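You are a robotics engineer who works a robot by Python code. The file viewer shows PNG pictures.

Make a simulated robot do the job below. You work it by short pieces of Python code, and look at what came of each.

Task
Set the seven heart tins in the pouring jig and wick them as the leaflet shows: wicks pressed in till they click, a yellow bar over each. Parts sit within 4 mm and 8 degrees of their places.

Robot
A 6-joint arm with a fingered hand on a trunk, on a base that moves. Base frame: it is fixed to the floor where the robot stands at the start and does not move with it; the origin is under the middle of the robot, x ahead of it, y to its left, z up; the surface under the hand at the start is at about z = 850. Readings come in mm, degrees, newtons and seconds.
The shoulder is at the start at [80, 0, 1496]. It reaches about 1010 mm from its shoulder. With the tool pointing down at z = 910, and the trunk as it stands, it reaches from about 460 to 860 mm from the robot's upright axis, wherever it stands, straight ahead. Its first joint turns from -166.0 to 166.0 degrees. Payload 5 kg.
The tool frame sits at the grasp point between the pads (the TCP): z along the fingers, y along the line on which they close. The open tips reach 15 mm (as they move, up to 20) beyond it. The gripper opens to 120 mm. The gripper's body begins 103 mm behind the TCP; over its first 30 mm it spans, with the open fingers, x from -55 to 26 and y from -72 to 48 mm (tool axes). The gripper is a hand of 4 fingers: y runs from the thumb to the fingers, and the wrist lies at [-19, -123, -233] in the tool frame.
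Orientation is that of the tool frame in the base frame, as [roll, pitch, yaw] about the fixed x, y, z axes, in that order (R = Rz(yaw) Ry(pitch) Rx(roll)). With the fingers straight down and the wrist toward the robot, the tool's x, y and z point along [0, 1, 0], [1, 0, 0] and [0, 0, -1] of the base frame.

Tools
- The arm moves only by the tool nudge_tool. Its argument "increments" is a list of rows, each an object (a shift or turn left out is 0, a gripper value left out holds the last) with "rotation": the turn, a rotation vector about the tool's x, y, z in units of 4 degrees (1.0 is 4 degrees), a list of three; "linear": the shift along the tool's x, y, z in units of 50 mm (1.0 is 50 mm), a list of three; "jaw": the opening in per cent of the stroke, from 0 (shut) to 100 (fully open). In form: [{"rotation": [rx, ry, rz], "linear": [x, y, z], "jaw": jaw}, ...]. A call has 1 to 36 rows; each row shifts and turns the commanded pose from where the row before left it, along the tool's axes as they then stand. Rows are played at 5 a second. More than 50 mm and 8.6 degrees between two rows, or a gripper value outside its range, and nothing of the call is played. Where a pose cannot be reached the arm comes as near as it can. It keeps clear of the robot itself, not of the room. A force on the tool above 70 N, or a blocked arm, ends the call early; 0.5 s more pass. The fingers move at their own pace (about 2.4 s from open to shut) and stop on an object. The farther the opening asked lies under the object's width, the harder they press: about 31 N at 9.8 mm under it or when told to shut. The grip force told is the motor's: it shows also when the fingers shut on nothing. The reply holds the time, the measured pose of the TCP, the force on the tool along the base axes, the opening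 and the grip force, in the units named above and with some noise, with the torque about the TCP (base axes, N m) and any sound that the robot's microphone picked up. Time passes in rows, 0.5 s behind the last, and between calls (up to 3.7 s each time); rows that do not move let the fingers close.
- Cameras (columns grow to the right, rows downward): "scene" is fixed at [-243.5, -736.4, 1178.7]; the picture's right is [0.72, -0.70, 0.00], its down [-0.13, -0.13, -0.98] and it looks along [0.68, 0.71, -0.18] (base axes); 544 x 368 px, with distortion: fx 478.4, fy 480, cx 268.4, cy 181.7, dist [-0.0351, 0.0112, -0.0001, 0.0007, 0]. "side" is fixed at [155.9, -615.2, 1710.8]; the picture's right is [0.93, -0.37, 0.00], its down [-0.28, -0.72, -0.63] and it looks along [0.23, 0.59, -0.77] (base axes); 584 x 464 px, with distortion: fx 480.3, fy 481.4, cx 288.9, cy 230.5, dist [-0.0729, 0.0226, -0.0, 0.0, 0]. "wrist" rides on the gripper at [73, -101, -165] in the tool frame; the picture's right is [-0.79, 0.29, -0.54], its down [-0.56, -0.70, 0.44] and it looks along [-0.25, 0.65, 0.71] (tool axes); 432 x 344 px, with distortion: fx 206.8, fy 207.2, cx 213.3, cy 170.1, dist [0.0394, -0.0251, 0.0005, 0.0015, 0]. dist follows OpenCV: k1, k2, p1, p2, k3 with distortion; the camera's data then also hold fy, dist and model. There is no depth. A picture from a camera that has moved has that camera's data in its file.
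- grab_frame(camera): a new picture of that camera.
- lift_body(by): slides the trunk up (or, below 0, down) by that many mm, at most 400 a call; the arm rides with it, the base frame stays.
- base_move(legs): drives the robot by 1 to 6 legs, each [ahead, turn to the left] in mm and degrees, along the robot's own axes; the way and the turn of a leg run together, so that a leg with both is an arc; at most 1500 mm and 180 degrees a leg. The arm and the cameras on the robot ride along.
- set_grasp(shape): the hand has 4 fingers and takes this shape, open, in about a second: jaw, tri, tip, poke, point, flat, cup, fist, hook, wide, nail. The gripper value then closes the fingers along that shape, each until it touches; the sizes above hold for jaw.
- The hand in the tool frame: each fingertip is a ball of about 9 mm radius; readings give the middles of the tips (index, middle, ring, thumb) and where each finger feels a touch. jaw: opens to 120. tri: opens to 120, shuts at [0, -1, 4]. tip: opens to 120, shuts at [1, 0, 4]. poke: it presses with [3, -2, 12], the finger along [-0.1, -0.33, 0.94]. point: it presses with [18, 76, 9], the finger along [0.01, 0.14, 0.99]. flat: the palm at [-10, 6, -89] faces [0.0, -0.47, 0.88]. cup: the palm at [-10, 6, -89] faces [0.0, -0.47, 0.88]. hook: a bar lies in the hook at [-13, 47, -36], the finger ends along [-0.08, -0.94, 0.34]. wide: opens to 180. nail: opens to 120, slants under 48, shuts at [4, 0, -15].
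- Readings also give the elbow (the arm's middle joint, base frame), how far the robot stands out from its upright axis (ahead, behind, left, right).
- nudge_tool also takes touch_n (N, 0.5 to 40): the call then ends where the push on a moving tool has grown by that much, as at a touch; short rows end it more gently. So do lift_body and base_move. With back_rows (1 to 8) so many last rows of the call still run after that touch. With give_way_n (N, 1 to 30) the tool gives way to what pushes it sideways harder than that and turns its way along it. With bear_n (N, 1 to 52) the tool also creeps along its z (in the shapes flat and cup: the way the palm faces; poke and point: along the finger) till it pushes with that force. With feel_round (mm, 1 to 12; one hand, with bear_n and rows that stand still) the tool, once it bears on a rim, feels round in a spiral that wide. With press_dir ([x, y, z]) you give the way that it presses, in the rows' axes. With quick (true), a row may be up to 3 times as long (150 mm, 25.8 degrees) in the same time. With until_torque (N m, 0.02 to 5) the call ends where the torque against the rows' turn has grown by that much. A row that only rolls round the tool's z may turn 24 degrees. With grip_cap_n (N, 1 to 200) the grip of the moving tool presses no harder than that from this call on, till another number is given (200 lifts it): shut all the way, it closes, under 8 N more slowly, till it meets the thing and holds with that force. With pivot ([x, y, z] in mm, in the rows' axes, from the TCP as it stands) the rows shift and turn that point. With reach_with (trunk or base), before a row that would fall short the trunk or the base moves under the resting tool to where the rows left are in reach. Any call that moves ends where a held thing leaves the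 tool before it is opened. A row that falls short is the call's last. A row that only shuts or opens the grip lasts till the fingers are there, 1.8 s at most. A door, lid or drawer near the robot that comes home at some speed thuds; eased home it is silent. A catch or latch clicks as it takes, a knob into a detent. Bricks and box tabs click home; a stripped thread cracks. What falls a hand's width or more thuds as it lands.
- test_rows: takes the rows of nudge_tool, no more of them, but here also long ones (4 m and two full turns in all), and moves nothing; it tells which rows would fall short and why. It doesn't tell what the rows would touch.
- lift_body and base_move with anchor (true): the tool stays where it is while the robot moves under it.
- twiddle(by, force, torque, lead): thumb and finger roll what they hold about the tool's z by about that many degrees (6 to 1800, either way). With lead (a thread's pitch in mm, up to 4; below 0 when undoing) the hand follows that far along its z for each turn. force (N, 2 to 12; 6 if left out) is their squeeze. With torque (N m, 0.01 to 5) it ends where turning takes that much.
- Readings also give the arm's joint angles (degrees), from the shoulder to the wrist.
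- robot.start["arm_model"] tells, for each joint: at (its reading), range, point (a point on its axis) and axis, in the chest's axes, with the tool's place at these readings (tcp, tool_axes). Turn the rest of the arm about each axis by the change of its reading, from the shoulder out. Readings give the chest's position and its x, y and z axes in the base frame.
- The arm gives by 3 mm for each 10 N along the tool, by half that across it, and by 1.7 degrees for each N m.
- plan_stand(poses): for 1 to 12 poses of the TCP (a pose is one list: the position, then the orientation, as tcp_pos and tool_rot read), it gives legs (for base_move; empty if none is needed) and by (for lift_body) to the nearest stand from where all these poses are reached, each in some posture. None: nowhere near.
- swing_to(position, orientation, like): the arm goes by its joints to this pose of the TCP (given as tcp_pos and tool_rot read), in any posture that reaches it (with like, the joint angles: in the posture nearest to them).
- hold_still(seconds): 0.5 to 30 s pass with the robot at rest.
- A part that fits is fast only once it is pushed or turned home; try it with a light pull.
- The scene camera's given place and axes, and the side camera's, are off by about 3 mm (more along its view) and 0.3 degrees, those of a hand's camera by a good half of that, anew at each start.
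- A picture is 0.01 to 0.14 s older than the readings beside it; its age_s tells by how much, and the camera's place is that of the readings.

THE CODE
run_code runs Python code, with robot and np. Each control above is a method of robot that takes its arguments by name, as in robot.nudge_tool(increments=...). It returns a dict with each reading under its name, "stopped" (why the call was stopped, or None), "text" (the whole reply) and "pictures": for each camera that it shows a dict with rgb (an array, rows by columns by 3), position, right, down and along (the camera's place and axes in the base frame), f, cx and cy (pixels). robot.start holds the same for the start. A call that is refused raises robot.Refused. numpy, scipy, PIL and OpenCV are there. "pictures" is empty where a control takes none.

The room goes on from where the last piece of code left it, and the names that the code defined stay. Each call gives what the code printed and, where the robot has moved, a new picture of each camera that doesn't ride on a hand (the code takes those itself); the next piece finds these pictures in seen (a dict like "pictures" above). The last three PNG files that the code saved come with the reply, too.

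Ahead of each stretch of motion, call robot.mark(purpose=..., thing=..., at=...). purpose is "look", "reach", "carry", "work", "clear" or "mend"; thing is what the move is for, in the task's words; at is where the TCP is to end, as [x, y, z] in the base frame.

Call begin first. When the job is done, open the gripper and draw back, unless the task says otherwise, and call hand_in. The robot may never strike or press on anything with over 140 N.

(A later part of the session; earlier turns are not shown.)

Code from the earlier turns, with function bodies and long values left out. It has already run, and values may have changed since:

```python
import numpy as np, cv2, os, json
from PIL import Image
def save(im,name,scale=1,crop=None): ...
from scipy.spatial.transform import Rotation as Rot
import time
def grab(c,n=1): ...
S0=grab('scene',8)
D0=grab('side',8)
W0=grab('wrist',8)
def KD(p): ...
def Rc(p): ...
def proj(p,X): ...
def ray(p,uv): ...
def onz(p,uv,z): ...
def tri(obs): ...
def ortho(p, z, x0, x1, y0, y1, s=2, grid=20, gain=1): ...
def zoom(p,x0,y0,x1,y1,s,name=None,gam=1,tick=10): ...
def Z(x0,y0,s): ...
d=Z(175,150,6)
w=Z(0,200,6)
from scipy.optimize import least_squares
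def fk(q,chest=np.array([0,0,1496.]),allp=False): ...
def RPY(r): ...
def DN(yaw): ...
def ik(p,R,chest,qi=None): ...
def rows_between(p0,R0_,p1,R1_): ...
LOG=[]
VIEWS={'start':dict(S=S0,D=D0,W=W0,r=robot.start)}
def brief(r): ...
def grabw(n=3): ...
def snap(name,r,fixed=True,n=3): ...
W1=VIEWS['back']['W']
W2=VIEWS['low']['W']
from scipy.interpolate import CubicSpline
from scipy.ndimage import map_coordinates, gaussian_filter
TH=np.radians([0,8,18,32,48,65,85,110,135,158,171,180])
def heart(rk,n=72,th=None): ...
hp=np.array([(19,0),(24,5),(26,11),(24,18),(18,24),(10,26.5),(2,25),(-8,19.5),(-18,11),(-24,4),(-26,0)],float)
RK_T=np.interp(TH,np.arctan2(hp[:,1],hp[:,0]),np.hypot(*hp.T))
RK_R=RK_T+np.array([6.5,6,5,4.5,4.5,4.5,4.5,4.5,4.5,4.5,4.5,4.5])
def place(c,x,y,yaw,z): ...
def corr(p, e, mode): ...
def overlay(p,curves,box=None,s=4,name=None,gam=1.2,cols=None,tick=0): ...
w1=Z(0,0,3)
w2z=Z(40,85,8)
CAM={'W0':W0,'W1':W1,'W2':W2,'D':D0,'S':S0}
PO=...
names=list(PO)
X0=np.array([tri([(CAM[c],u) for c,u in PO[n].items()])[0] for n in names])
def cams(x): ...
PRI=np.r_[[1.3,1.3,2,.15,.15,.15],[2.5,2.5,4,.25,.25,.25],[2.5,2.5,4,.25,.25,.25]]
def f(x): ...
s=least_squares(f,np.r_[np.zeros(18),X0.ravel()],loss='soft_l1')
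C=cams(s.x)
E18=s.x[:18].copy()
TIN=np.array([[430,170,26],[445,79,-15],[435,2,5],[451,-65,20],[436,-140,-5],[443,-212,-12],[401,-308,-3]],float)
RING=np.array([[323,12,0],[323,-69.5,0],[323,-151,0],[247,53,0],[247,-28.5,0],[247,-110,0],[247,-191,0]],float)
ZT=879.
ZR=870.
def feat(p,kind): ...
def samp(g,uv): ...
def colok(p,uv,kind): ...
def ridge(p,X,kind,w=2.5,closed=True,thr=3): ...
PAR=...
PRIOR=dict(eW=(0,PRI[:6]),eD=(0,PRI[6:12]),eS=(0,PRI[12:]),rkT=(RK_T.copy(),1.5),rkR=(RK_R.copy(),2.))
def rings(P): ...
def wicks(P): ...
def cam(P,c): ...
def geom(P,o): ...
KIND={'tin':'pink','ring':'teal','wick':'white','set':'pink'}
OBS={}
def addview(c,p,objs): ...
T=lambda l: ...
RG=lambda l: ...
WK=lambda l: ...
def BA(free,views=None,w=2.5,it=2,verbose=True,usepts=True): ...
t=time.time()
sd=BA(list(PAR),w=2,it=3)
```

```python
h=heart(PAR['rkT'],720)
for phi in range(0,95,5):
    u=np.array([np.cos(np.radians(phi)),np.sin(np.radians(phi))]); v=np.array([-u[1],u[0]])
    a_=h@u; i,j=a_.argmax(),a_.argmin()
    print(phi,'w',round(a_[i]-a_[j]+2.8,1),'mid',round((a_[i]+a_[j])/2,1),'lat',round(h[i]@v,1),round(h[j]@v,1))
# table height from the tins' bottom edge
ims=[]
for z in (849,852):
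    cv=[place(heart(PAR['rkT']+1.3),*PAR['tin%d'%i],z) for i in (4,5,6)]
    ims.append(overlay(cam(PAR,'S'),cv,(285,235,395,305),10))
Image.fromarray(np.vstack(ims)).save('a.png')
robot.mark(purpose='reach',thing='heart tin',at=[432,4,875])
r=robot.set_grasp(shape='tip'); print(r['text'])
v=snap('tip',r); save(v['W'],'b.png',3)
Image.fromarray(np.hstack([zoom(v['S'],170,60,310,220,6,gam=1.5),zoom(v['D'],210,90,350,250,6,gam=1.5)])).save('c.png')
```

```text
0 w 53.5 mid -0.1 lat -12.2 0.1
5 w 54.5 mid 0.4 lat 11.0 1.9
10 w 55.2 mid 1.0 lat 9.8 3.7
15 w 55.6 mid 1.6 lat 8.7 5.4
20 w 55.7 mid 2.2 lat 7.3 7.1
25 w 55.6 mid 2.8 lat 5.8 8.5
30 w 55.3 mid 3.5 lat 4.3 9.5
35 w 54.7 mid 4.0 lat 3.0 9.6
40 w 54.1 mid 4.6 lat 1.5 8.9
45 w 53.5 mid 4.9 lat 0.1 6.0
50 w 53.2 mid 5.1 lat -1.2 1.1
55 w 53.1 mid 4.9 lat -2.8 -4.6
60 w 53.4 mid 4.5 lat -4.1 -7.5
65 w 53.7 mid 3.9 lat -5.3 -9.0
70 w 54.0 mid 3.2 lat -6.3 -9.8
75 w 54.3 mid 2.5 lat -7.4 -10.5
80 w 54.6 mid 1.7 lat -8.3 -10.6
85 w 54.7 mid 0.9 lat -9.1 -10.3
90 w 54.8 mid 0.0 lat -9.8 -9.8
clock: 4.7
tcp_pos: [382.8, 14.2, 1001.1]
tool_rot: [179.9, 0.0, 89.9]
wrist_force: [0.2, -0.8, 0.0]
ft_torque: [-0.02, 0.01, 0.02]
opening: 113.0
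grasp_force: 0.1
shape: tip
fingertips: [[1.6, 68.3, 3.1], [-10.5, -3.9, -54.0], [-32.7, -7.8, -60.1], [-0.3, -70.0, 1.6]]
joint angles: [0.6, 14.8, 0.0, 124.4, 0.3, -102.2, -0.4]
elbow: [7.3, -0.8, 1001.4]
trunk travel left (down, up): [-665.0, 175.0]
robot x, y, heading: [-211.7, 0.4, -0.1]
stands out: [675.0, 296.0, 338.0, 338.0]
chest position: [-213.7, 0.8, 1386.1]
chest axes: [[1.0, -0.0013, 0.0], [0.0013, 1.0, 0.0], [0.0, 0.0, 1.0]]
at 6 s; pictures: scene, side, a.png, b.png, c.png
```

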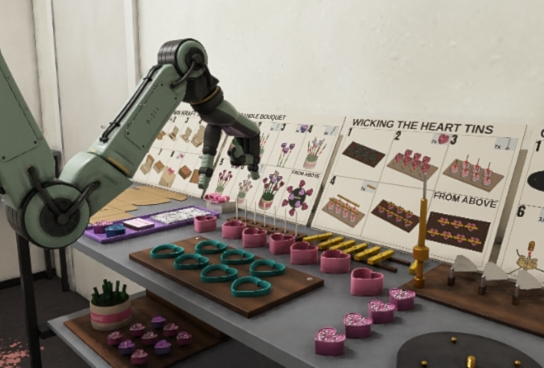

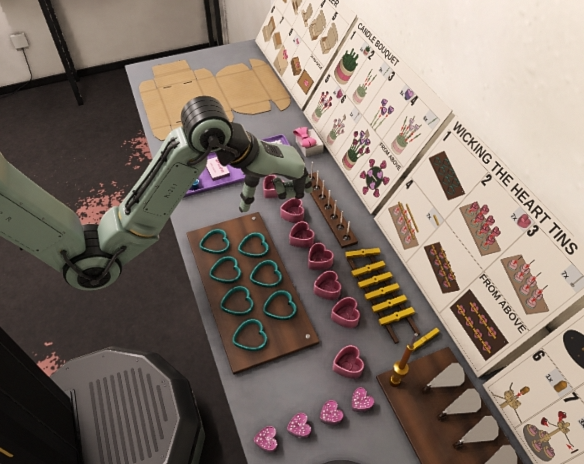

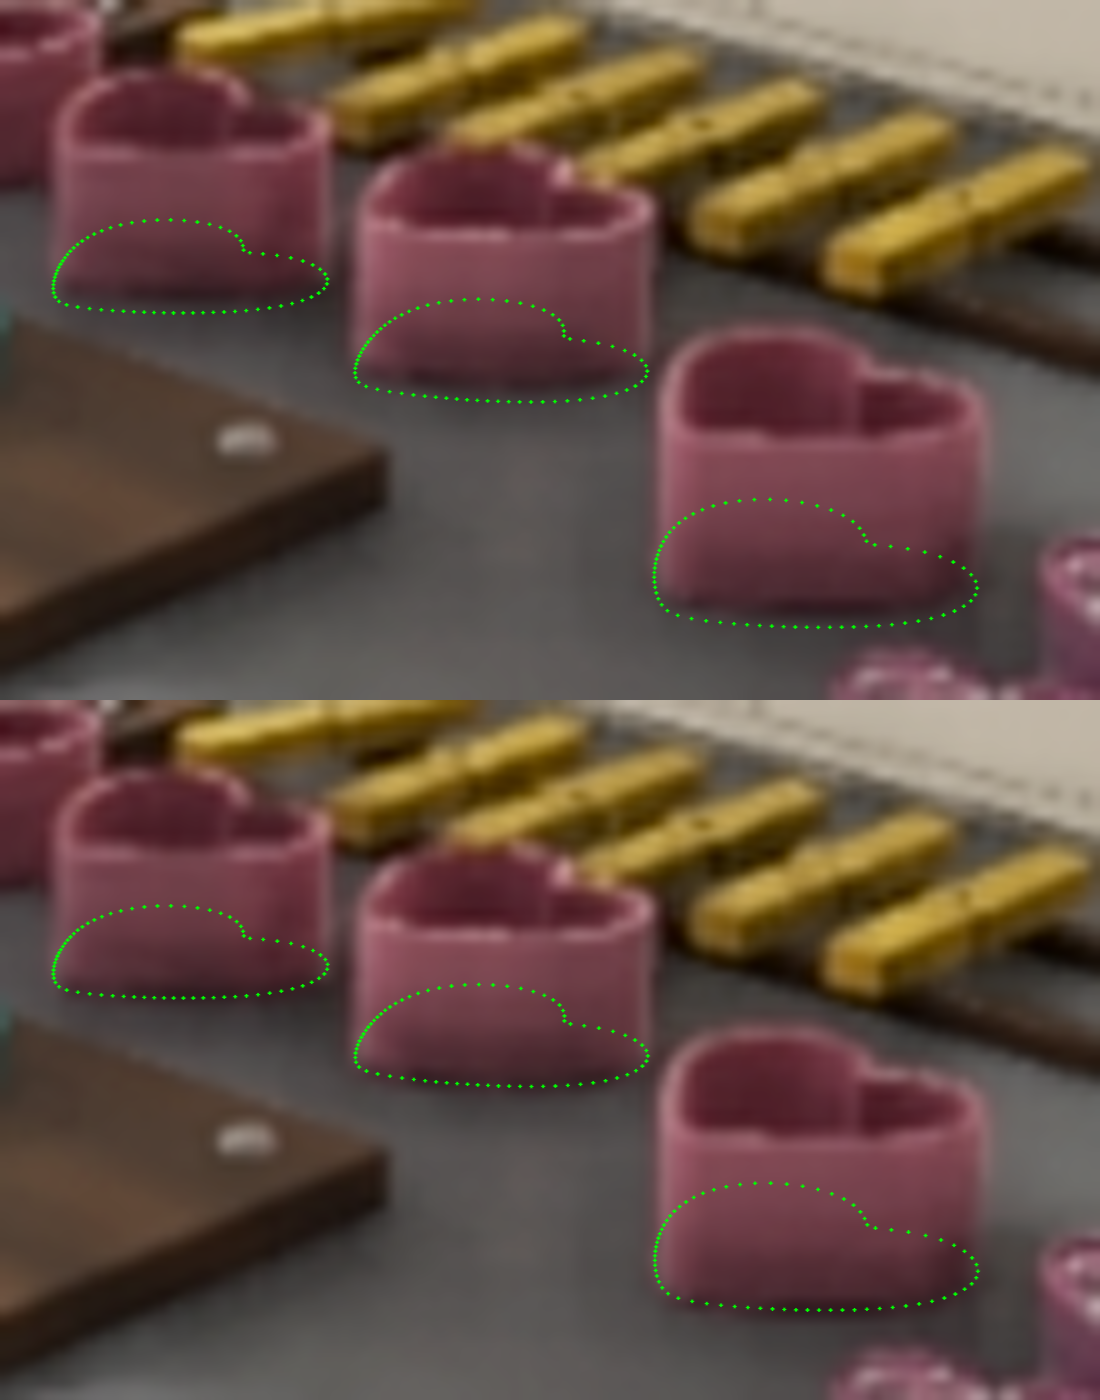

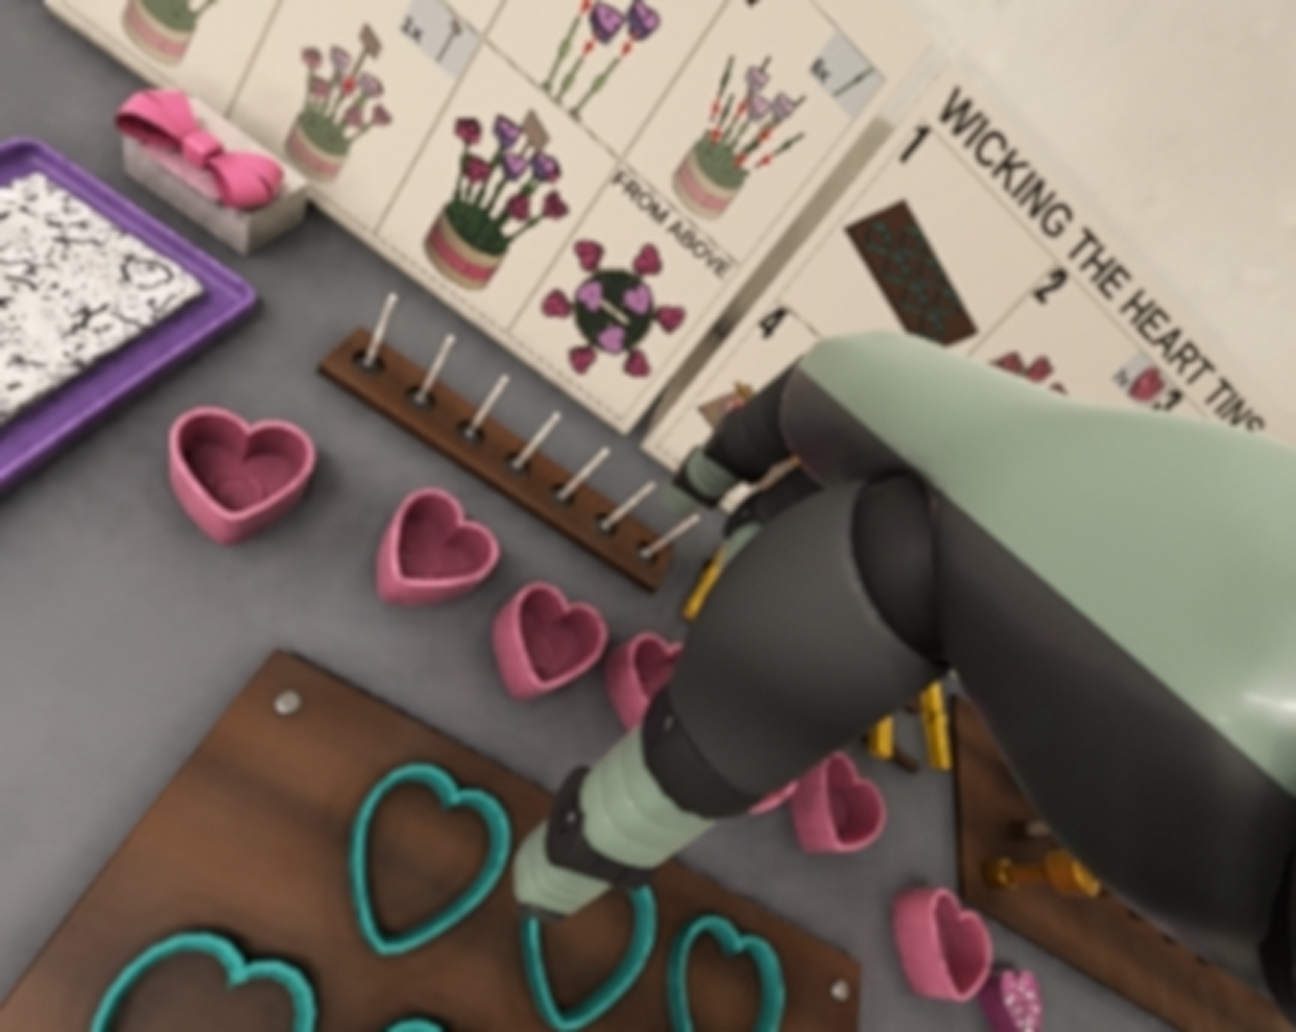

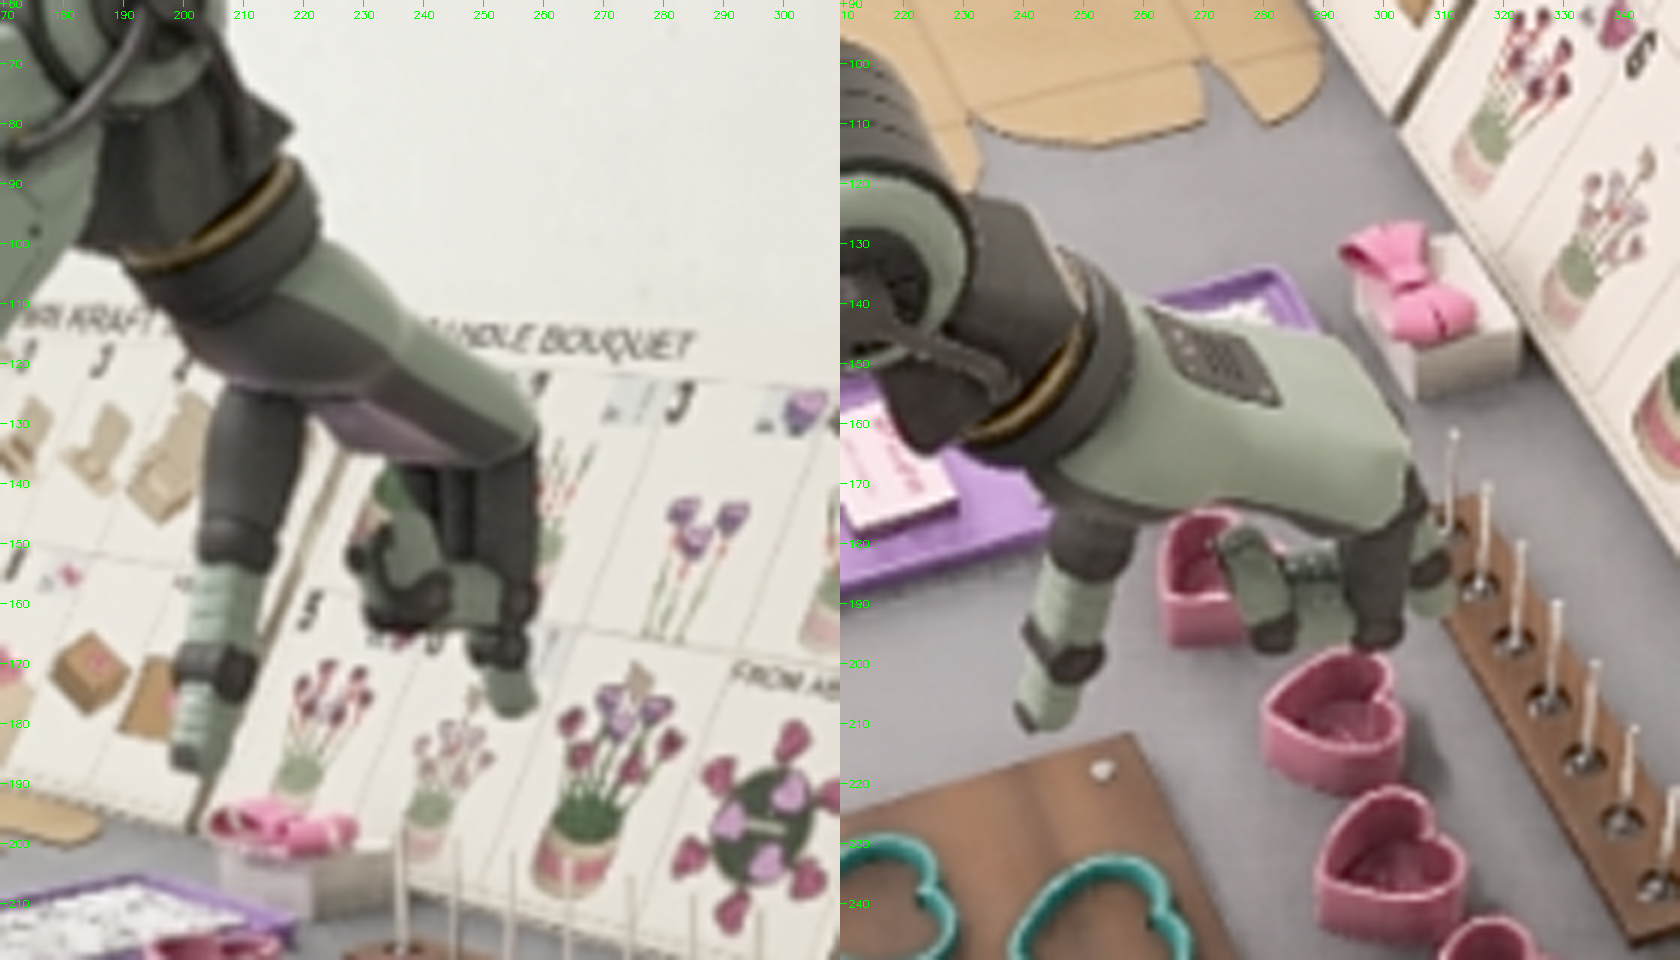

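```python
from scipy.spatial.transform import Slerp
HE_p=[];HE_R=[]
def he_add(v):
    R=RPY(v['r']['tool_rot']); HE_p.append(R.T@(v['W']['position']-np.array(v['r']['tcp_pos']))); HE_R.append(Rc(v['W'])@R)
for k in VIEWS: he_add(VIEWS[k])
def HE():
    u,s_,vt=np.linalg.svd(np.mean(HE_R,0)); return (np.sum(HE_p,0)+4*np.array([73,-101,-165.]))/(len(HE_p)+4),u@vt
def toolpose(W):
    hp_,hR=HE(); R=Rc(W).T@hR; return np.array(W['position'])-R@hp_,R
def rpy(R): return Rot.from_matrix(R).as_euler('xyz',degrees=True)
print(HE(),HE_p,toolpose(VIEWS['tip']['W'])[0],rpy(toolpose(VIEWS['tip']['W'])[1]))
CMD={'p':toolpose(VIEWS['tip']['W'])[0],'R':toolpose(VIEWS['tip']['W'])[1],'jaw':100}
def mkpath(pts,Rs,v=36,rad=25,vend=8,vstart=10,acc=12,wmax=8):
    # pts: way points incl. start; Rs: orientation at each; corners are rounded
    pts=[np.array(p,float) for p in pts]; n=len(pts)
    us=[0.]; 
    dense=[pts[0]];U=[0.]
    def seg(a,b,ua,ub,k=30):
        for t in np.linspace(0,1,k+1)[1:]: dense.append(a+(b-a)*t);U.append(ua+(ub-ua)*t)
    cur=pts[0];uc=0
    for i in range(1,n-1):
        la=np.linalg.norm(pts[i]-pts[i-1]);lb=np.linalg.norm(pts[i+1]-pts[i]); rr=rad[i-1] if np.ndim(rad) else rad
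        fa=min(rr/max(la,1e-6),.5 if i>1 else .9);fb=min(rr/max(lb,1e-6),.5 if i<n-2 else .9)
        A=pts[i]+(pts[i-1]-pts[i])*fa;B=pts[i]+(pts[i+1]-pts[i])*fb
        seg(cur,A,uc,i-fa)
        for t in np.linspace(0,1,21)[1:]:
            dense.append((1-t)**2*A+2*t*(1-t)*pts[i]+t*t*B);U.append((1-t)**2*(i-fa)+2*t*(1-t)*i+t*t*(i+fb))
        cur=B;uc=i+fb
    seg(cur,pts[-1],uc,n-1)
    dense=np.array(dense);U=np.clip(U,0,n-1); sl=Slerp(np.arange(n),Rot.from_matrix(np.array(Rs))); RR=sl(U)
    dl=np.linalg.norm(np.diff(dense,axis=0),axis=1); da=np.degrees((RR[:-1].inv()*RR[1:]).magnitude())
    ds=np.maximum(dl,da*v/wmax)+1e-9; S=np.r_[0,np.cumsum(ds)]; L=S[-1]
    sg=np.linspace(0,L,400); vv=np.minimum(v,np.minimum(np.sqrt(vstart**2*.5+2*acc*sg),np.sqrt(vend**2*.25+2*acc*.7*(L-sg))))
    tt=np.r_[0,np.cumsum(np.diff(sg)/(.5*(vv[1:]+vv[:-1])))]; N=max(1,int(np.ceil(tt[-1])))
    sk=np.interp(np.linspace(0,tt[-1],N+1)[1:],tt,sg)
    P=np.stack([np.interp(sk,S,dense[:,i]) for i in range(3)],1); Uk=np.clip(np.interp(sk,S,U),0,n-1)
    return [(P[i],sl(Uk[i]).as_matrix(),Uk[i]) for i in range(N)]
def torows(seq,p=None,R=None):
    p=CMD['p'] if p is None else p; R=CMD['R'] if R is None else R; rows=[]
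    for it in seq:
        row=rows_between(p,R,it[0],it[1]); row={k:[float(x) for x in v_] for k,v_ in row.items()}
        if it[2] is not None: row['jaw']=float(it[2])
        rows.append(row); p,R=np.array(it[0],float),it[1]
    return rows
def way(pts,Rs,jaw=None,jaw_u=0,start=None,**k):
    st=start or (CMD['p'],CMD['R'])
    pa=mkpath([st[0]]+list(pts),[st[1]]+list(Rs),**k)
    return [(p,R,jaw if (jaw is not None and u>=jaw_u) else None) for p,R,u in pa]
def show(r):
    keys=['clock','stopped','tcp_pos','tool_rot','wrist_force','opening','grasp_force']
    print(' '.join('%s=%s'%(k,r.get(k)) for k in keys),'tips',[r['fingertips'][0],r['fingertips'][3]] if 'fingertips' in r else '')
    known=keys+['text','ft_torque','shape','fingertips','joint angles','elbow','trunk travel left (down, up)','robot x, y, heading','stands out','chest position','chest axes','pictures']
    ex={k:v_ for k,v_ in r.items() if k not in known}
    if ex: print('   ',ex)
def run(seq,**kw):
    global LAST
    rows=torows(seq); r=robot.nudge_tool(increments=rows,**kw); LAST=r
    CMD['p'],CMD['R']=np.array(seq[-1][0],float),seq[-1][1]
    LOG.append({k:v_ for k,v_ in r.items() if k!='pictures'}); show(r); return r
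def test(seq):
    print(len(seq),robot.test_rows(increments=torows(seq))['text'])
def tingrasp(t,sgn,z):
    phi=np.radians(52*sgn+t[2]); u=np.array([np.cos(phi),np.sin(phi)]); v_=np.array([-u[1],u[0]])
    c=np.array(t[:2])+5.0*u-1.8*sgn*v_; yaw=90+np.degrees(phi); R=DN(yaw)
    return np.r_[c,z]-R@np.array([.7,-.8,0]),R
g,Rg=tingrasp(PAR['tin6'],1,876.5); print(g,rpy(Rg))
seq=way([g+[-15,30,75],g+[0,0,35]],[Rg,Rg],jaw=56,rad=50)
test(seq)
for it in seq: print(it[0],rpy(it[1]))
ch=np.array([-212,0.5,1386.])
for it in seq[-6:]:
    q,e=ik(it[0],it[1],ch); print(q,fk(q,ch,True)[2][3:].round().tolist())
```

```text
(array([  72.46, -100.72, -165.2 ]), array([[-0.79,  0.29, -0.54],
       [-0.56, -0.7 ,  0.44],
       [-0.25,  0.65,  0.72]])) [array([  72.4 , -100.91, -166.38]), array([  71.62, -100.63, -164.2 ]), array([  70.92, -100.75, -165.15]), array([  72.73,  -99.44, -165.87])] [ 383.97   14.41 1001.73] [179.94   0.02  89.9 ]
[ 404.65 -307.13  876.5 ] [180.     0.   133.68]
13 every row is in reach
fingertips at the last pose, as now bent (base frame): [[452.0, -259.0, 908.0], [408.0, -318.0, 967.0], [420.0, -337.0, 976.0], [353.0, -355.0, 909.0]]
[384.2    2.44 999.67] [179.94   0.02  91.7 ]
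[384.64 -20.21 995.77] [179.95   0.02  95.1 ]
[385.27 -52.4  990.22] [179.95   0.02  99.93]
[385.93 -86.12 984.41] [179.96   0.02 105.  ]
[ 386.58 -119.84  978.6 ] [179.97   0.02 110.06]
[ 387.24 -153.57  972.79] [179.98   0.01 115.13]
[ 387.9  -187.29  966.98] [179.98   0.01 120.19]
[ 388.56 -221.01  961.17] [179.99   0.01 125.25]
[ 389.95 -251.03  954.05] [180.     0.   131.96]
[ 393.61 -275.64  942.11] [180.     0.   133.68]
[ 398.46 -293.    928.24] [180.     0.   133.68]
[ 402.48 -302.72  917.3 ] [180.     0.   133.68]
[ 404.65 -307.13  911.5 ] [180.     0.   133.68]
[  35.56   27.66    0.     94.98   36.11 -105.32  -55.55] [[50.0, -129.0, 1043.0], [141.0, -195.0, 1070.0], [299.0, -308.0, 1194.0], [334.0, -284.0, 1138.0]]
[  38.13   31.63    0.     86.71   38.24 -106.75  -64.87] [[62.0, -152.0, 1060.0], [152.0, -222.0, 1077.0], [311.0, -348.0, 1187.0], [343.0, -319.0, 1131.0]]
[  39.8    34.11    0.     80.17   38.33 -105.44  -69.98] [[68.0, -166.0, 1071.0], [156.0, -240.0, 1080.0], [318.0, -375.0, 1175.0], [349.0, -346.0, 1119.0]]
[  40.78   35.73    0.     74.82   37.94 -103.07  -73.08] [[72.0, -175.0, 1078.0], [159.0, -251.0, 1080.0], [323.0, -392.0, 1161.0], [353.0, -363.0, 1105.0]]
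[  41.22   36.82    0.     70.97   37.65 -101.15  -75.16] [[75.0, -181.0, 1083.0], [161.0, -257.0, 1080.0], [327.0, -402.0, 1150.0], [358.0, -373.0, 1094.0]]
[  41.4    37.38    0.     68.96   37.51 -100.1   -76.19] [[76.0, -183.0, 1086.0], [163.0, -259.0, 1080.0], [329.0, -406.0, 1145.0], [360.0, -377.0, 1089.0]]
at 8 s; pictures: scene, side
```

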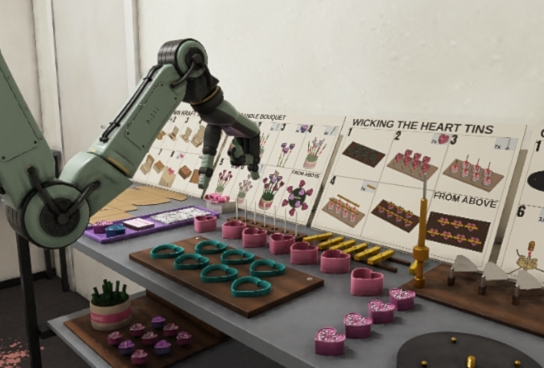

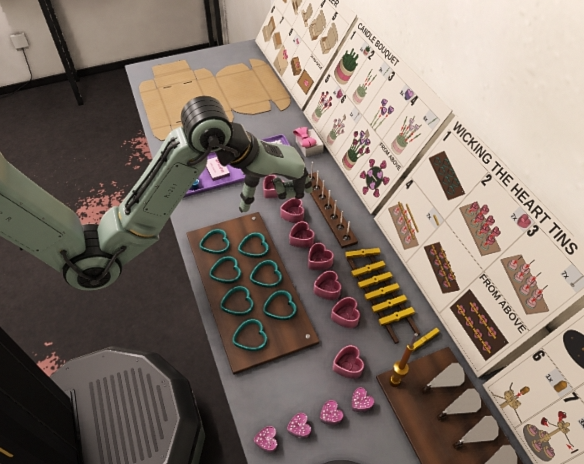

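```python
robot.mark(purpose='reach',thing='heart tin',at=[float(x) for x in g])
r=run(seq); v=snap('h6',r); he_add(v); p_,R_=toolpose(v['W']); print('cam-derived',p_,rpy(R_),'cmd',CMD['p'],rpy(CMD['R']))
addview('W3',v['W'],T([2,3,4,5,6])+RG([0,1,2])+WK(range(7)))
def tips(r,p,R): return [p+R@np.array(r['fingertips'][i]) for i in (0,3)]
def ball(pc,X,rad=9):
    d_=X-pc['position'];d_/=np.linalg.norm(d_);a_=np.cross(d_,[0,0,1]);a_/=np.linalg.norm(a_);b_=np.cross(d_,a_);t=np.linspace(0,2*np.pi,25)[:-1]
    return X+rad*(np.cos(t)[:,None]*a_+np.sin(t)[:,None]*b_)
cw=cam(PAR,'W3'); tp=tips(r,p_,R_)
overlay(cw,[geom(PAR,o) for o in OBS['W3']]+[ball(cw,t) for t in tp],None,4,'a.png');
def fx(v,c): return corr(v[c],PAR['e'+c],0)
def fixedview(v,X,curves,half=45,s=9,name='b.png',balls=()):
    ims=[]
    for c in 'SD':
        pc=fx(v,c); u=proj(pc,X); 
        x0=int(np.clip(u[0]-half,0,pc['rgb'].shape[1]-2*half)); y0=int(np.clip(u[1]-half,0,pc['rgb'].shape[0]-2*half))
        ims.append(overlay(pc,list(curves)+[ball(pc,t) for t in balls],(x0,y0,x0+2*half,y0+2*half),s,gam=1.4,tick=10))
    Image.fromarray(np.hstack(ims)).save(name)
fixedview(v,p_,[],balls=tp)
```

```text
clock=11.5 stopped=None tcp_pos=[403.7, -307.7, 910.8] tool_rot=[-179.8, -0.1, 133.6] wrist_force=[0.0, -0.1, -0.1] opening=67.0 grasp_force=0.0 tips [[0.1, 42.2, 5.0], [0.5, -44.2, 3.8]]
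    {"joints allow a turn about the tool's z of": [170.0, -50.0]}
cam-derived [ 404.41 -307.7   912.7 ] [-179.9     0.05  133.49] cmd [ 404.65 -307.13  911.5 ] [180.     0.   133.68]
at 12 s; pictures: scene, side, a.png, b.png
```

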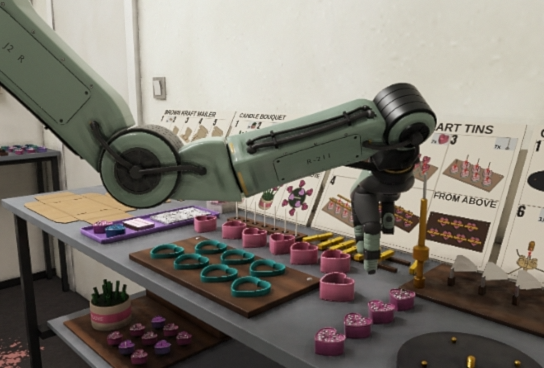

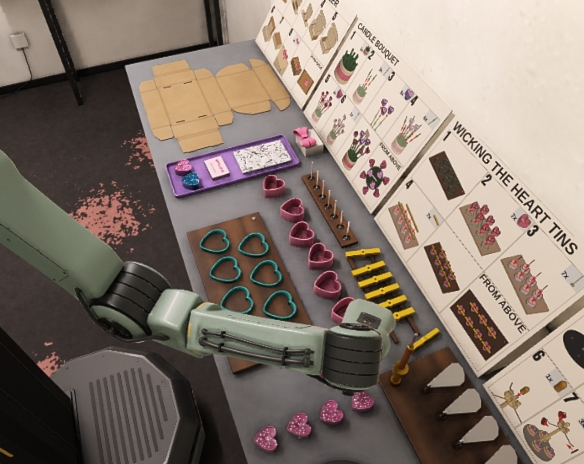

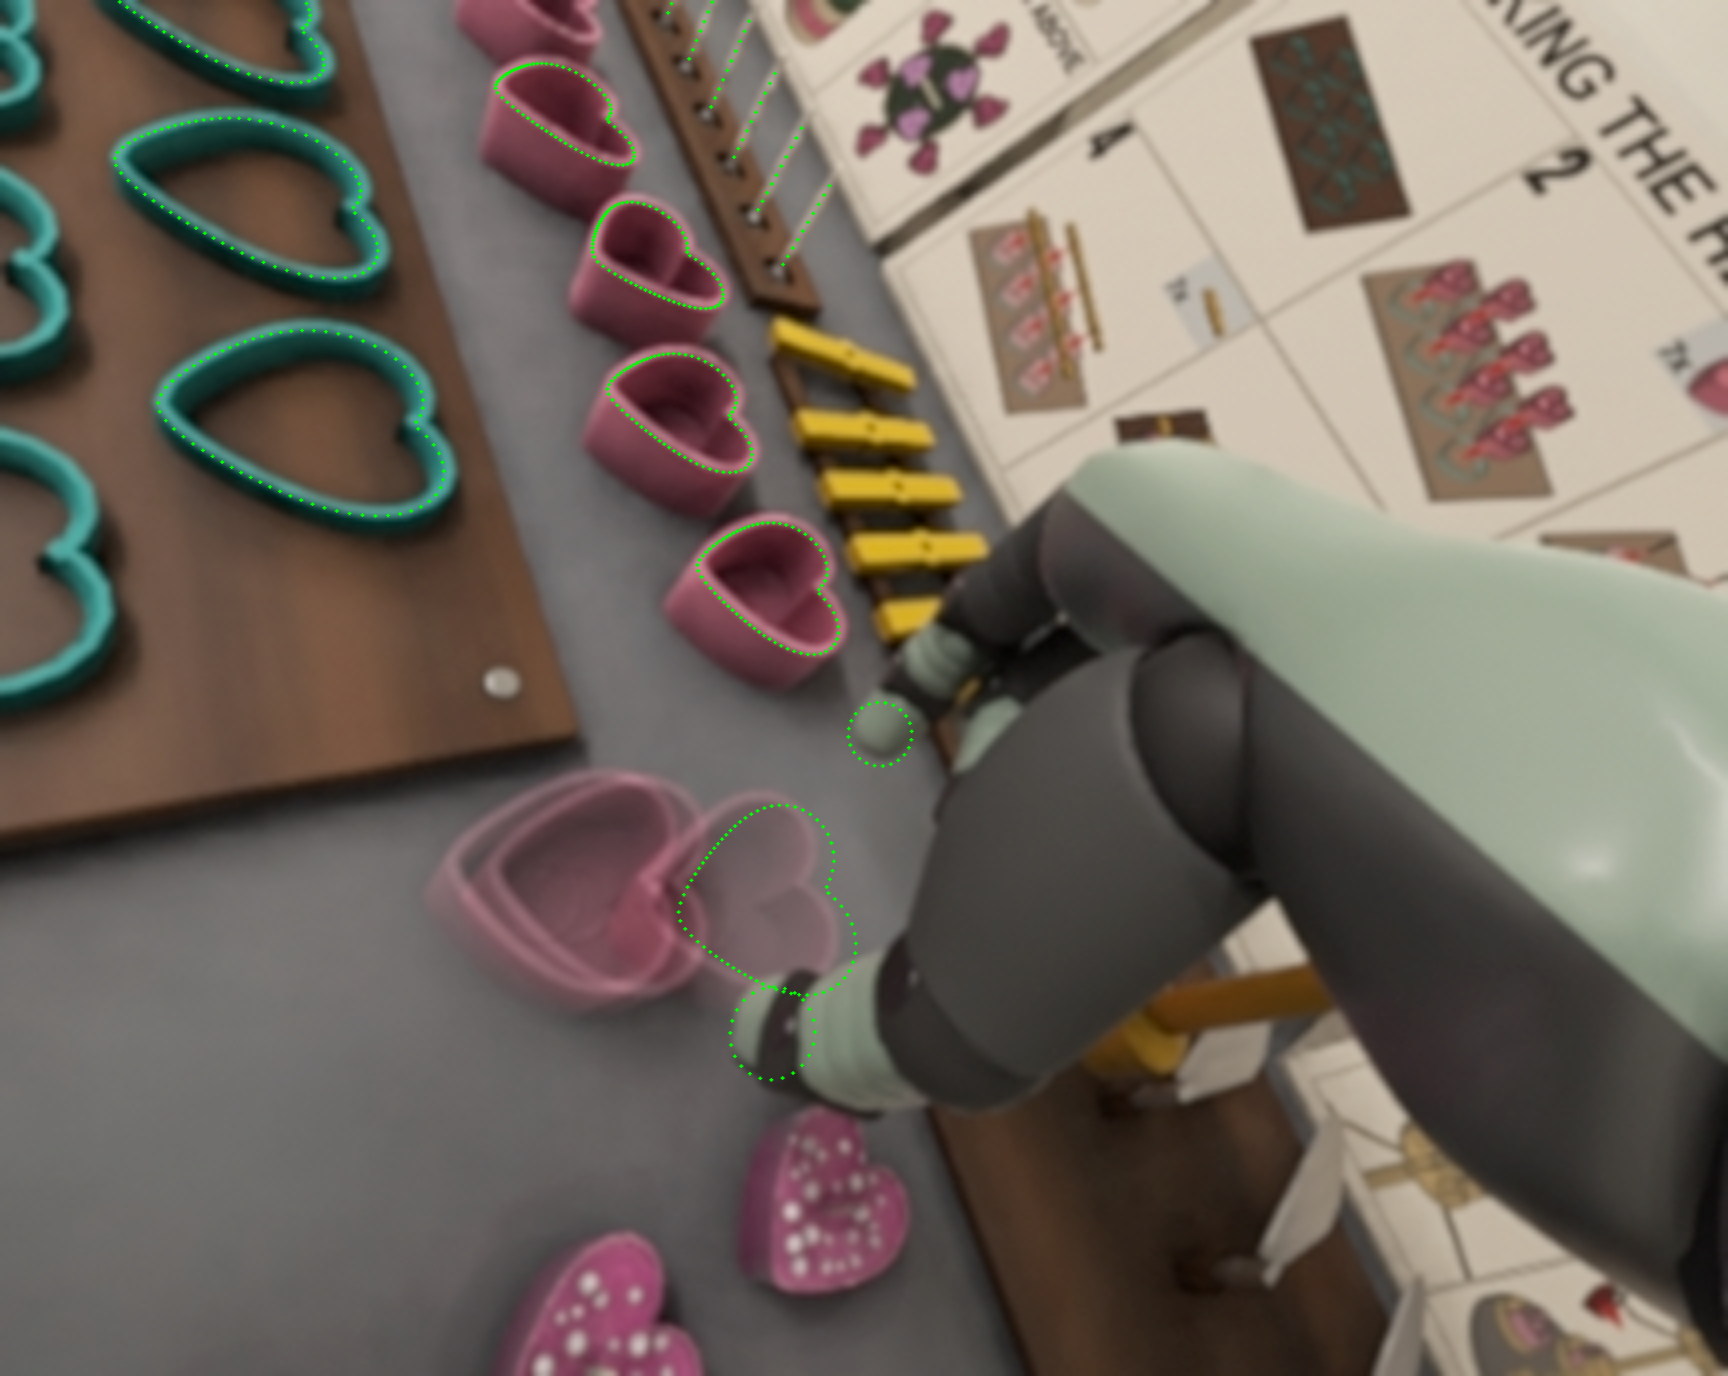

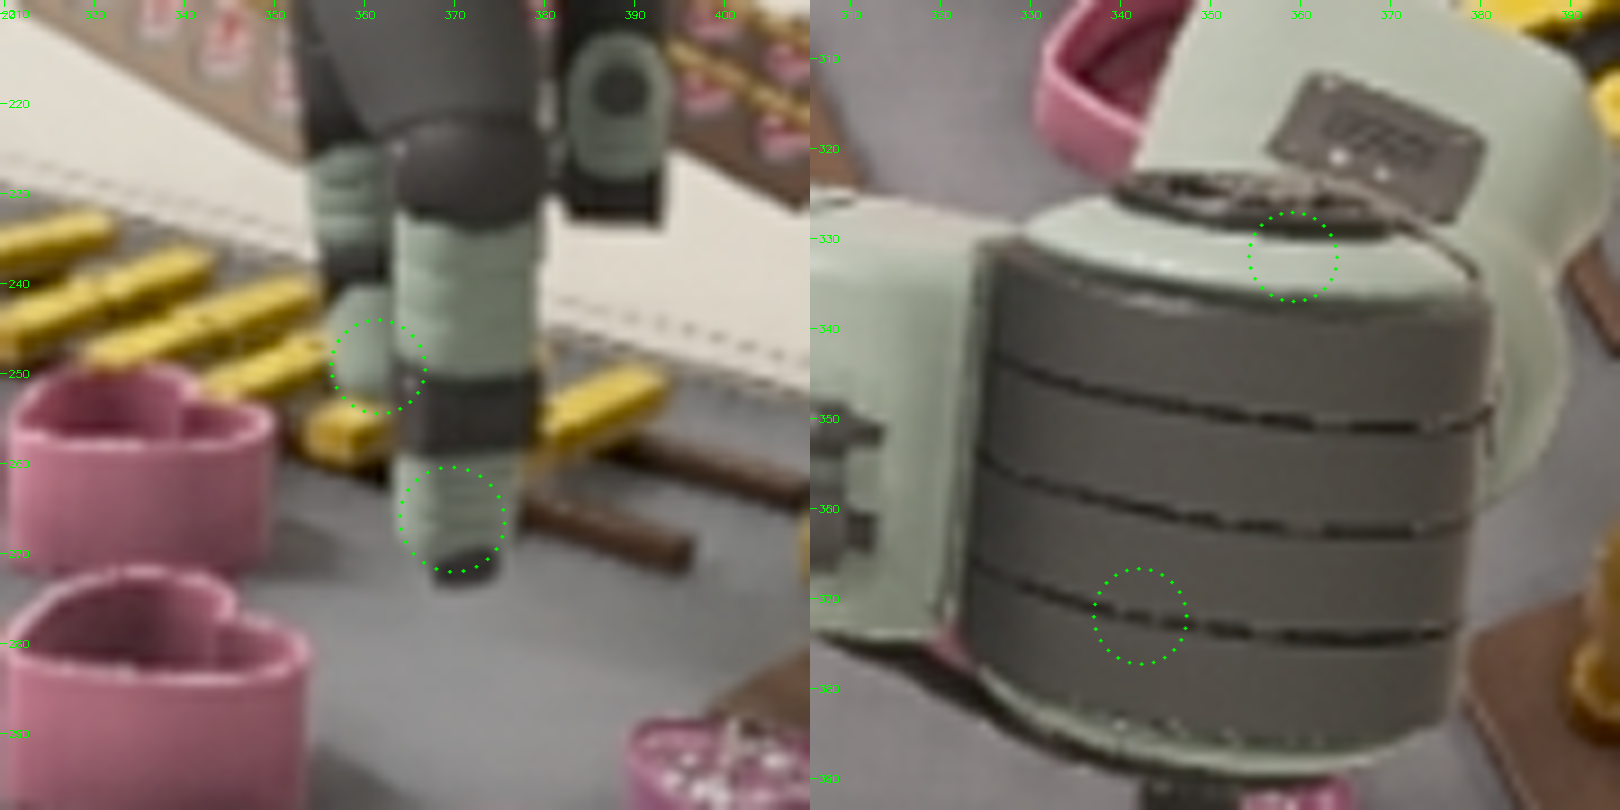

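```python
v=snap('h6b',r); 
def coarse_tin(pcs,x0,z,rng=60,yr=60,step=2,ystep=6):
    best=None
    maps=[]
    for pc in pcs:
        f=pc['f32']; g=feat(pc,'pink'); g=gaussian_filter(g,.7)-gaussian_filter(g,2.5)
        m=(f[...,0]>1.2*f[...,1])&(f[...,2]>f[...,1]*.98); maps.append(gaussian_filter(np.clip(g,0,25)*m,.7))
    xs=np.arange(-rng,rng+.1,step); G=np.stack(np.meshgrid(xs,xs,indexing='ij'),-1).reshape(-1,2); h=heart(PAR['rkT'],36)
    for yaw in x0[2]+np.arange(-yr,yr+.1,ystep):
        X=place(h,x0[0],x0[1],yaw,z)[None]+np.c_[G,np.zeros(len(G))][:,None]
        sc=0
        for pc,m in zip(pcs,maps):
            uv=proj(pc,X); sc=sc+map_coordinates(m,[uv[...,1],uv[...,0]],order=1).mean(1)
        i=sc.argmax()
        if best is None or sc[i]>best[0]: best=(sc[i],np.array([x0[0]+G[i,0],x0[1]+G[i,1],yaw]))
    return best
def fit_tin(pcs,x0,z,it=3,w=2.5,freez=False):
    x=np.r_[x0,z].astype(float); h=heart(PAR['rkT'])
    for _ in range(it):
        det=[ridge(pc,place(h,*x),'pink',w) for pc in pcs]
        def f(y):
            X=place(h,y[0],y[1],y[2],y[3] if freez else z); return np.concatenate([((proj(pc,X)-o)*n).sum(1)[ok] for pc,(o,n,ok) in zip(pcs,det)]+[[(y[3]-z)*.01]])
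        s=least_squares(f,x,loss='cauchy',f_scale=.25); x=s.x; w=max(1.5,w*.7)
    return x,len(s.fun),round(float(np.median(np.abs(s.fun))),2)
cw=corr(v['W'],PAR['eW'],0); cs_=fx(v,'S')
sc,x0=coarse_tin([cw,cs_],PAR['tin6']+[-30,0,0],880,rng=40); print(sc,x0)
print(fit_tin([cw],x0,880),fit_tin([cs_],x0,880),fit_tin([cw,cs_],x0,880,freez=True))
PAR['tin7']=fit_tin([cw,cs_],x0,880)[0][:3]
addview('W3',v['W'],T([2,3,4,5,7])+RG([0,1,2,5,6])+WK(range(7)))
addview('S2',v['S'],T([7]))
PO['screwR']['W3']=Z(0,0,4)(502,683)
t=time.time()
FREE=[k for k in PAR if k not in('rkT','rkR') and not (k.startswith('p_') and k not in('p_screwL','p_screwR','p_post','p_b1','p_b4'))]
sd=BA(list(PAR),w=2,it=1); print(time.time()-t)
for k in PAR: 
    if not k.startswith('p_'): print(k,PAR[k],sd.get(k))
overlay(cam(PAR,'W3'),[geom(PAR,o) for o in OBS['W3']]+[ball(cw,t) for t in tp],(0,0,280,344),5,'a.png');
```

```text
37.956158 [ 350.73 -287.32  -20.32]
(array([ 350.96, -287.14,  -21.68,  880.  ]), 73, 0.11) (array([ 348.57, -287.17,  -20.48,  880.  ]), 73, 0.07) (array([ 351.01, -286.93,  -21.74,  879.44]), 145, 0.26)
W1 671 med abs 0.07 | W2 613 med abs 0.07 | D 1045 med abs 0.08 | S 519 med abs 0.14 | W3 604 med abs 0.08 | S2 72 med abs 0.27 | 
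42.59458327293396
eW [-1.58  0.16 -1.97 -0.12 -0.02  0.04] [1.02 0.93 1.35 0.08 0.1  0.07]
eD [ 3.05 -1.02 -0.   -0.    0.08 -0.3 ] [1.73 1.73 1.96 0.09 0.1  0.09]
eS [ 2.1  -0.77  2.78 -0.1   0.17  0.03] [1.73 1.72 2.35 0.09 0.1  0.12]
rkT [19.1  21.85 25.7  29.21 30.21 28.51 24.61 20.94 20.13 22.08 24.32 25.44] [0.84 0.67 0.66 0.57 0.38 0.19 0.25 0.34 0.37 0.44 0.51 0.58]
rkR [25.37 28.36 31.52 34.29 35.12 33.56 29.89 25.92 25.   27.22 29.42 30.41] [0.89 0.81 0.8  0.7  0.49 0.24 0.28 0.44 0.49 0.6  0.69 0.77]
zT [880.96] [1.48]
zR [873.14] [1.43]
jig [322.17  14.15   0.04  81.84  76.83] [1.28 0.87 0.09 0.16 0.21]
wk [529.94 169.93   0.08  33.99] [1.21 1.01 0.26 0.11]
tin0 [424.89 169.7   28.51] [1.18 1.03 0.93]
tin1 [441.82  81.26 -12.47] [1.15 0.91 1.  ]
tin2 [432.25   4.55   5.49] [1.12 0.85 0.93]
tin3 [445.68 -67.3   18.75] [1.08 0.84 1.15]
tin4 [ 432.34 -139.22   -7.53] [1.08 0.81 1.2 ]
tin5 [ 440.32 -210.45  -14.32] [1.05 0.79 1.  ]
tin6 [ 398.94 -308.11   -8.21] [1.11 0.84 1.06]
v_W0 [ 0.05  0.14 -0.04 -0.03  0.01 -0.02] [0.37 0.37 0.38 0.06 0.06 0.06]
v_W1 [ 0.2   0.19 -0.21 -0.05  0.01 -0.02] [0.34 0.34 0.33 0.05 0.05 0.05]
v_W2 [-0.17 -0.44  0.11  0.09 -0.01  0.03] [0.33 0.33 0.31 0.05 0.05 0.05]
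v_W3 [-0.23  0.12  0.06 -0.04 -0.02  0.02] [0.37 0.38 0.37 0.06 0.06 0.06]
tin7 [ 349.55 -286.78  -21.62] [1.09 0.84 0.9 ]
at 12 s; pictures: a.png
```

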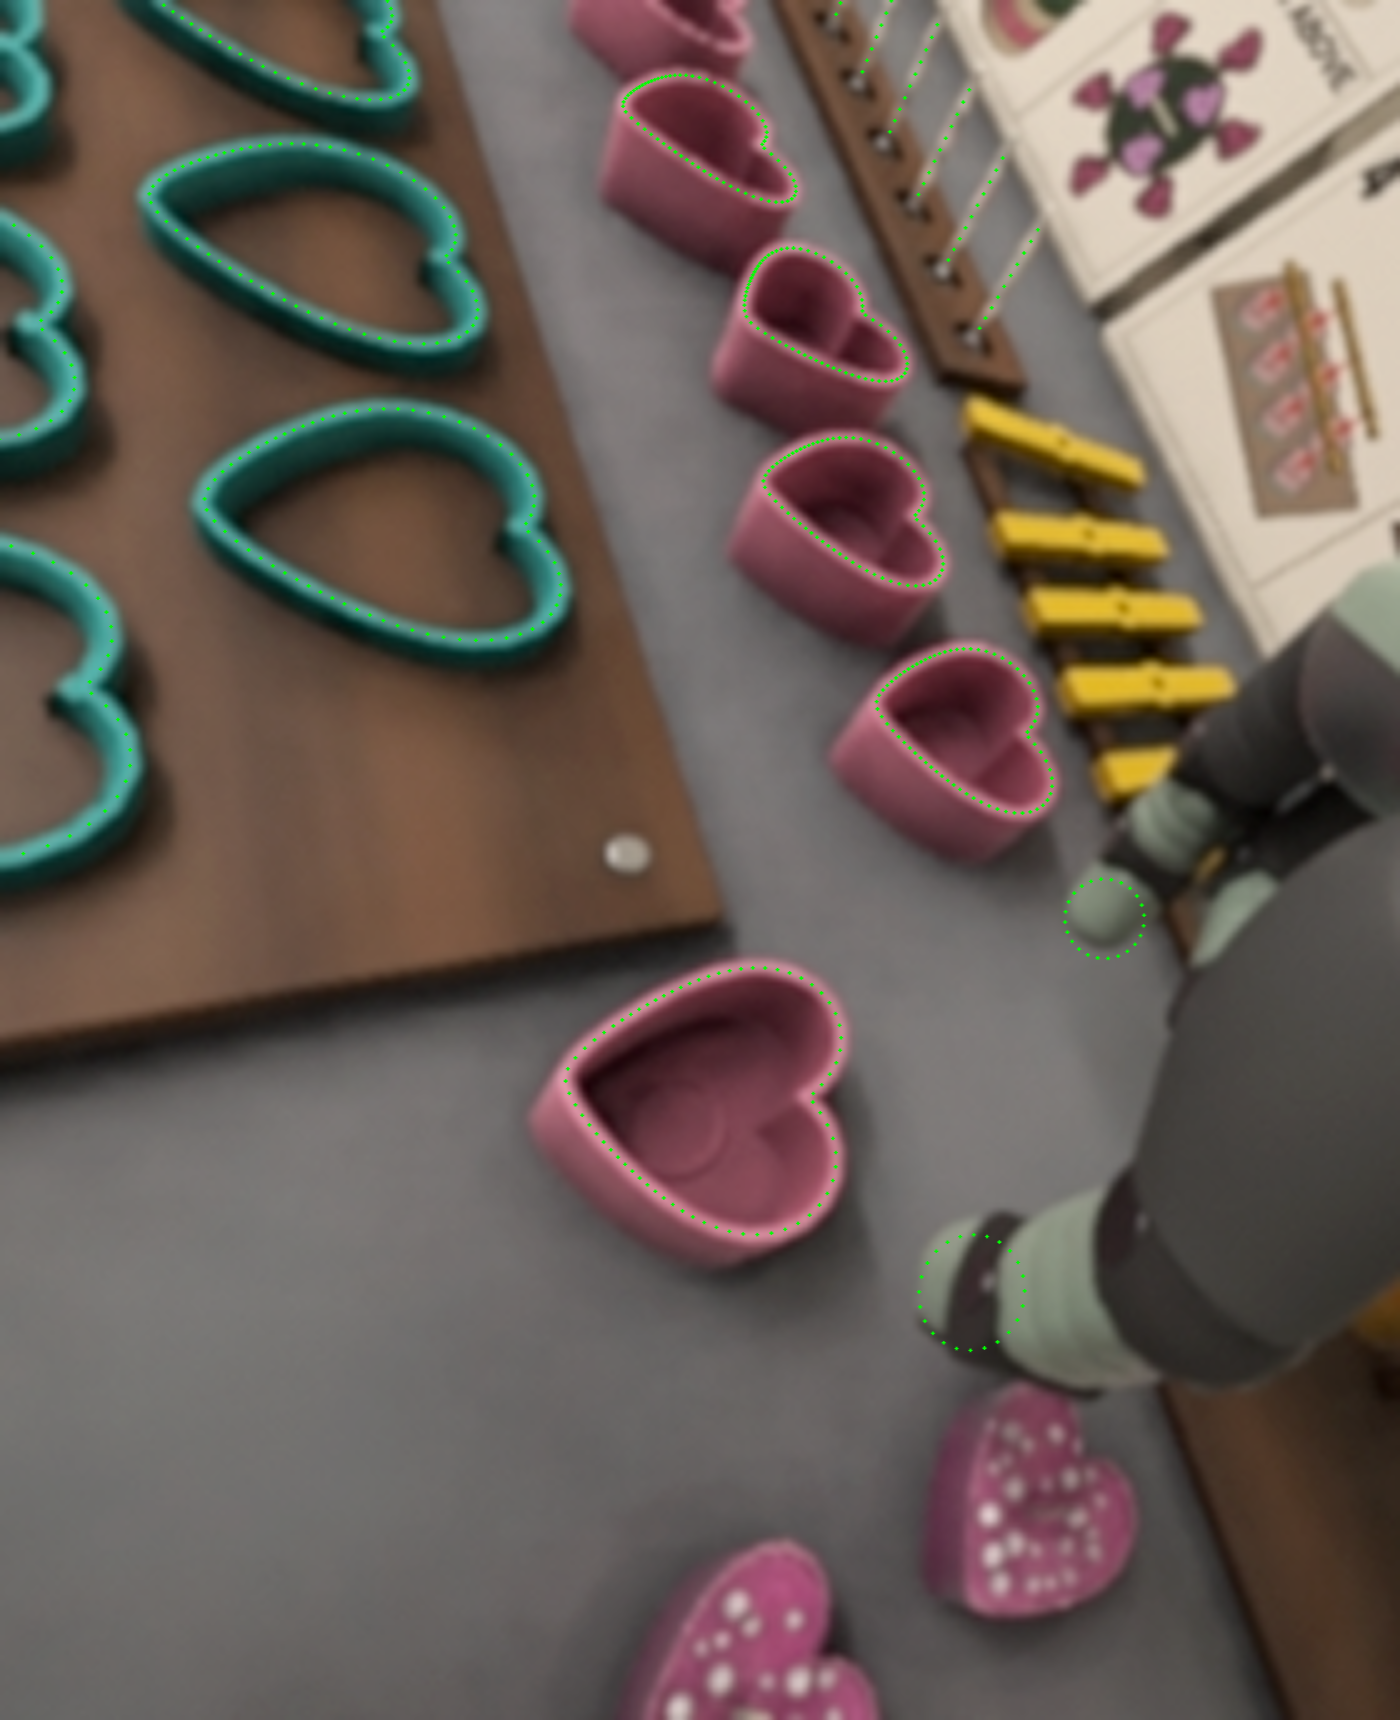

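```python
def tinview(pc,t,z,half=20,s=16,gam=1.):
    a_=half-(np.arange(2*half*s)+.5)/s; A,B=np.meshgrid(a_,a_,indexing='ij')
    uv=proj(pc,place(np.c_[A.ravel(),B.ravel()],*t[:3],z)).reshape(*A.shape,2).astype(np.float32)
    im=cv2.remap(pc['f32'],uv[...,0],uv[...,1],cv2.INTER_CUBIC); lo,hi=np.percentile(im,[1,97]); im=np.clip((im-lo)/(hi-lo),0,1)**(1/gam)*255; im=im.astype(np.uint8).copy()
    for k in range(-half,half+1,5):
        c=int((half-k)*s); cv2.line(im,(c,0),(c,8),(0,255,0));cv2.line(im,(0,c),(8,c),(0,255,0)); cv2.putText(im,str(k),(c,20),0,.4,(0,255,0));cv2.putText(im,str(k),(10,c),0,.4,(0,255,0))
    cv2.drawMarker(im,(half*s,half*s),(0,255,0),cv2.MARKER_CROSS,10); return im
Image.fromarray(np.hstack([tinview(cam(PAR,'W3'),PAR['tin7'],856),tinview(cam(PAR,'W2'),PAR['tin0'],856)])).save('b.png')
g,Rg=tingrasp(PAR['tin7'],1,877.5); print(g,rpy(Rg))
robot.mark(purpose='reach',thing='heart tin',at=[float(x) for x in g])
seq=way([g+[0,0,32],g],[Rg,Rg],rad=12,v=30)
r=run(seq); v=snap('g6',r); he_add(v); p_,R_=toolpose(v['W']); print('cam-derived',p_,rpy(R_))
cw=corr(v['W'],PAR['eW'],0); ft=fit_tin([cw],PAR['tin7'],PAR['zT'][0]); print(ft)
overlay(cw,[place(heart(PAR['rkT']),*ft[0])]+[ball(cw,t) for t in tips(r,p_,R_)],(120,120,320,320),6,'a.png');
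```

```text
[ 355.82 -286.    877.5 ] [180.     0.   120.38]
clock=13.4 stopped=None tcp_pos=[354.9, -285.1, 879.6] tool_rot=[-179.9, -0.2, 120.5] wrist_force=[0.0, 0.0, -0.5] opening=67.1 grasp_force=0.0 tips [[0.1, 42.2, 5.0], [0.5, -44.2, 3.8]]
    {"joints allow a turn about the tool's z of": [150.0, -50.0]}
cam-derived [ 354.41 -285.32  878.91] [-179.95   -0.23  120.41]
(array([ 345.87, -285.59,  -21.13,  880.96]), 57, 0.06)
at 13 s; pictures: scene, side, b.png, a.png
```

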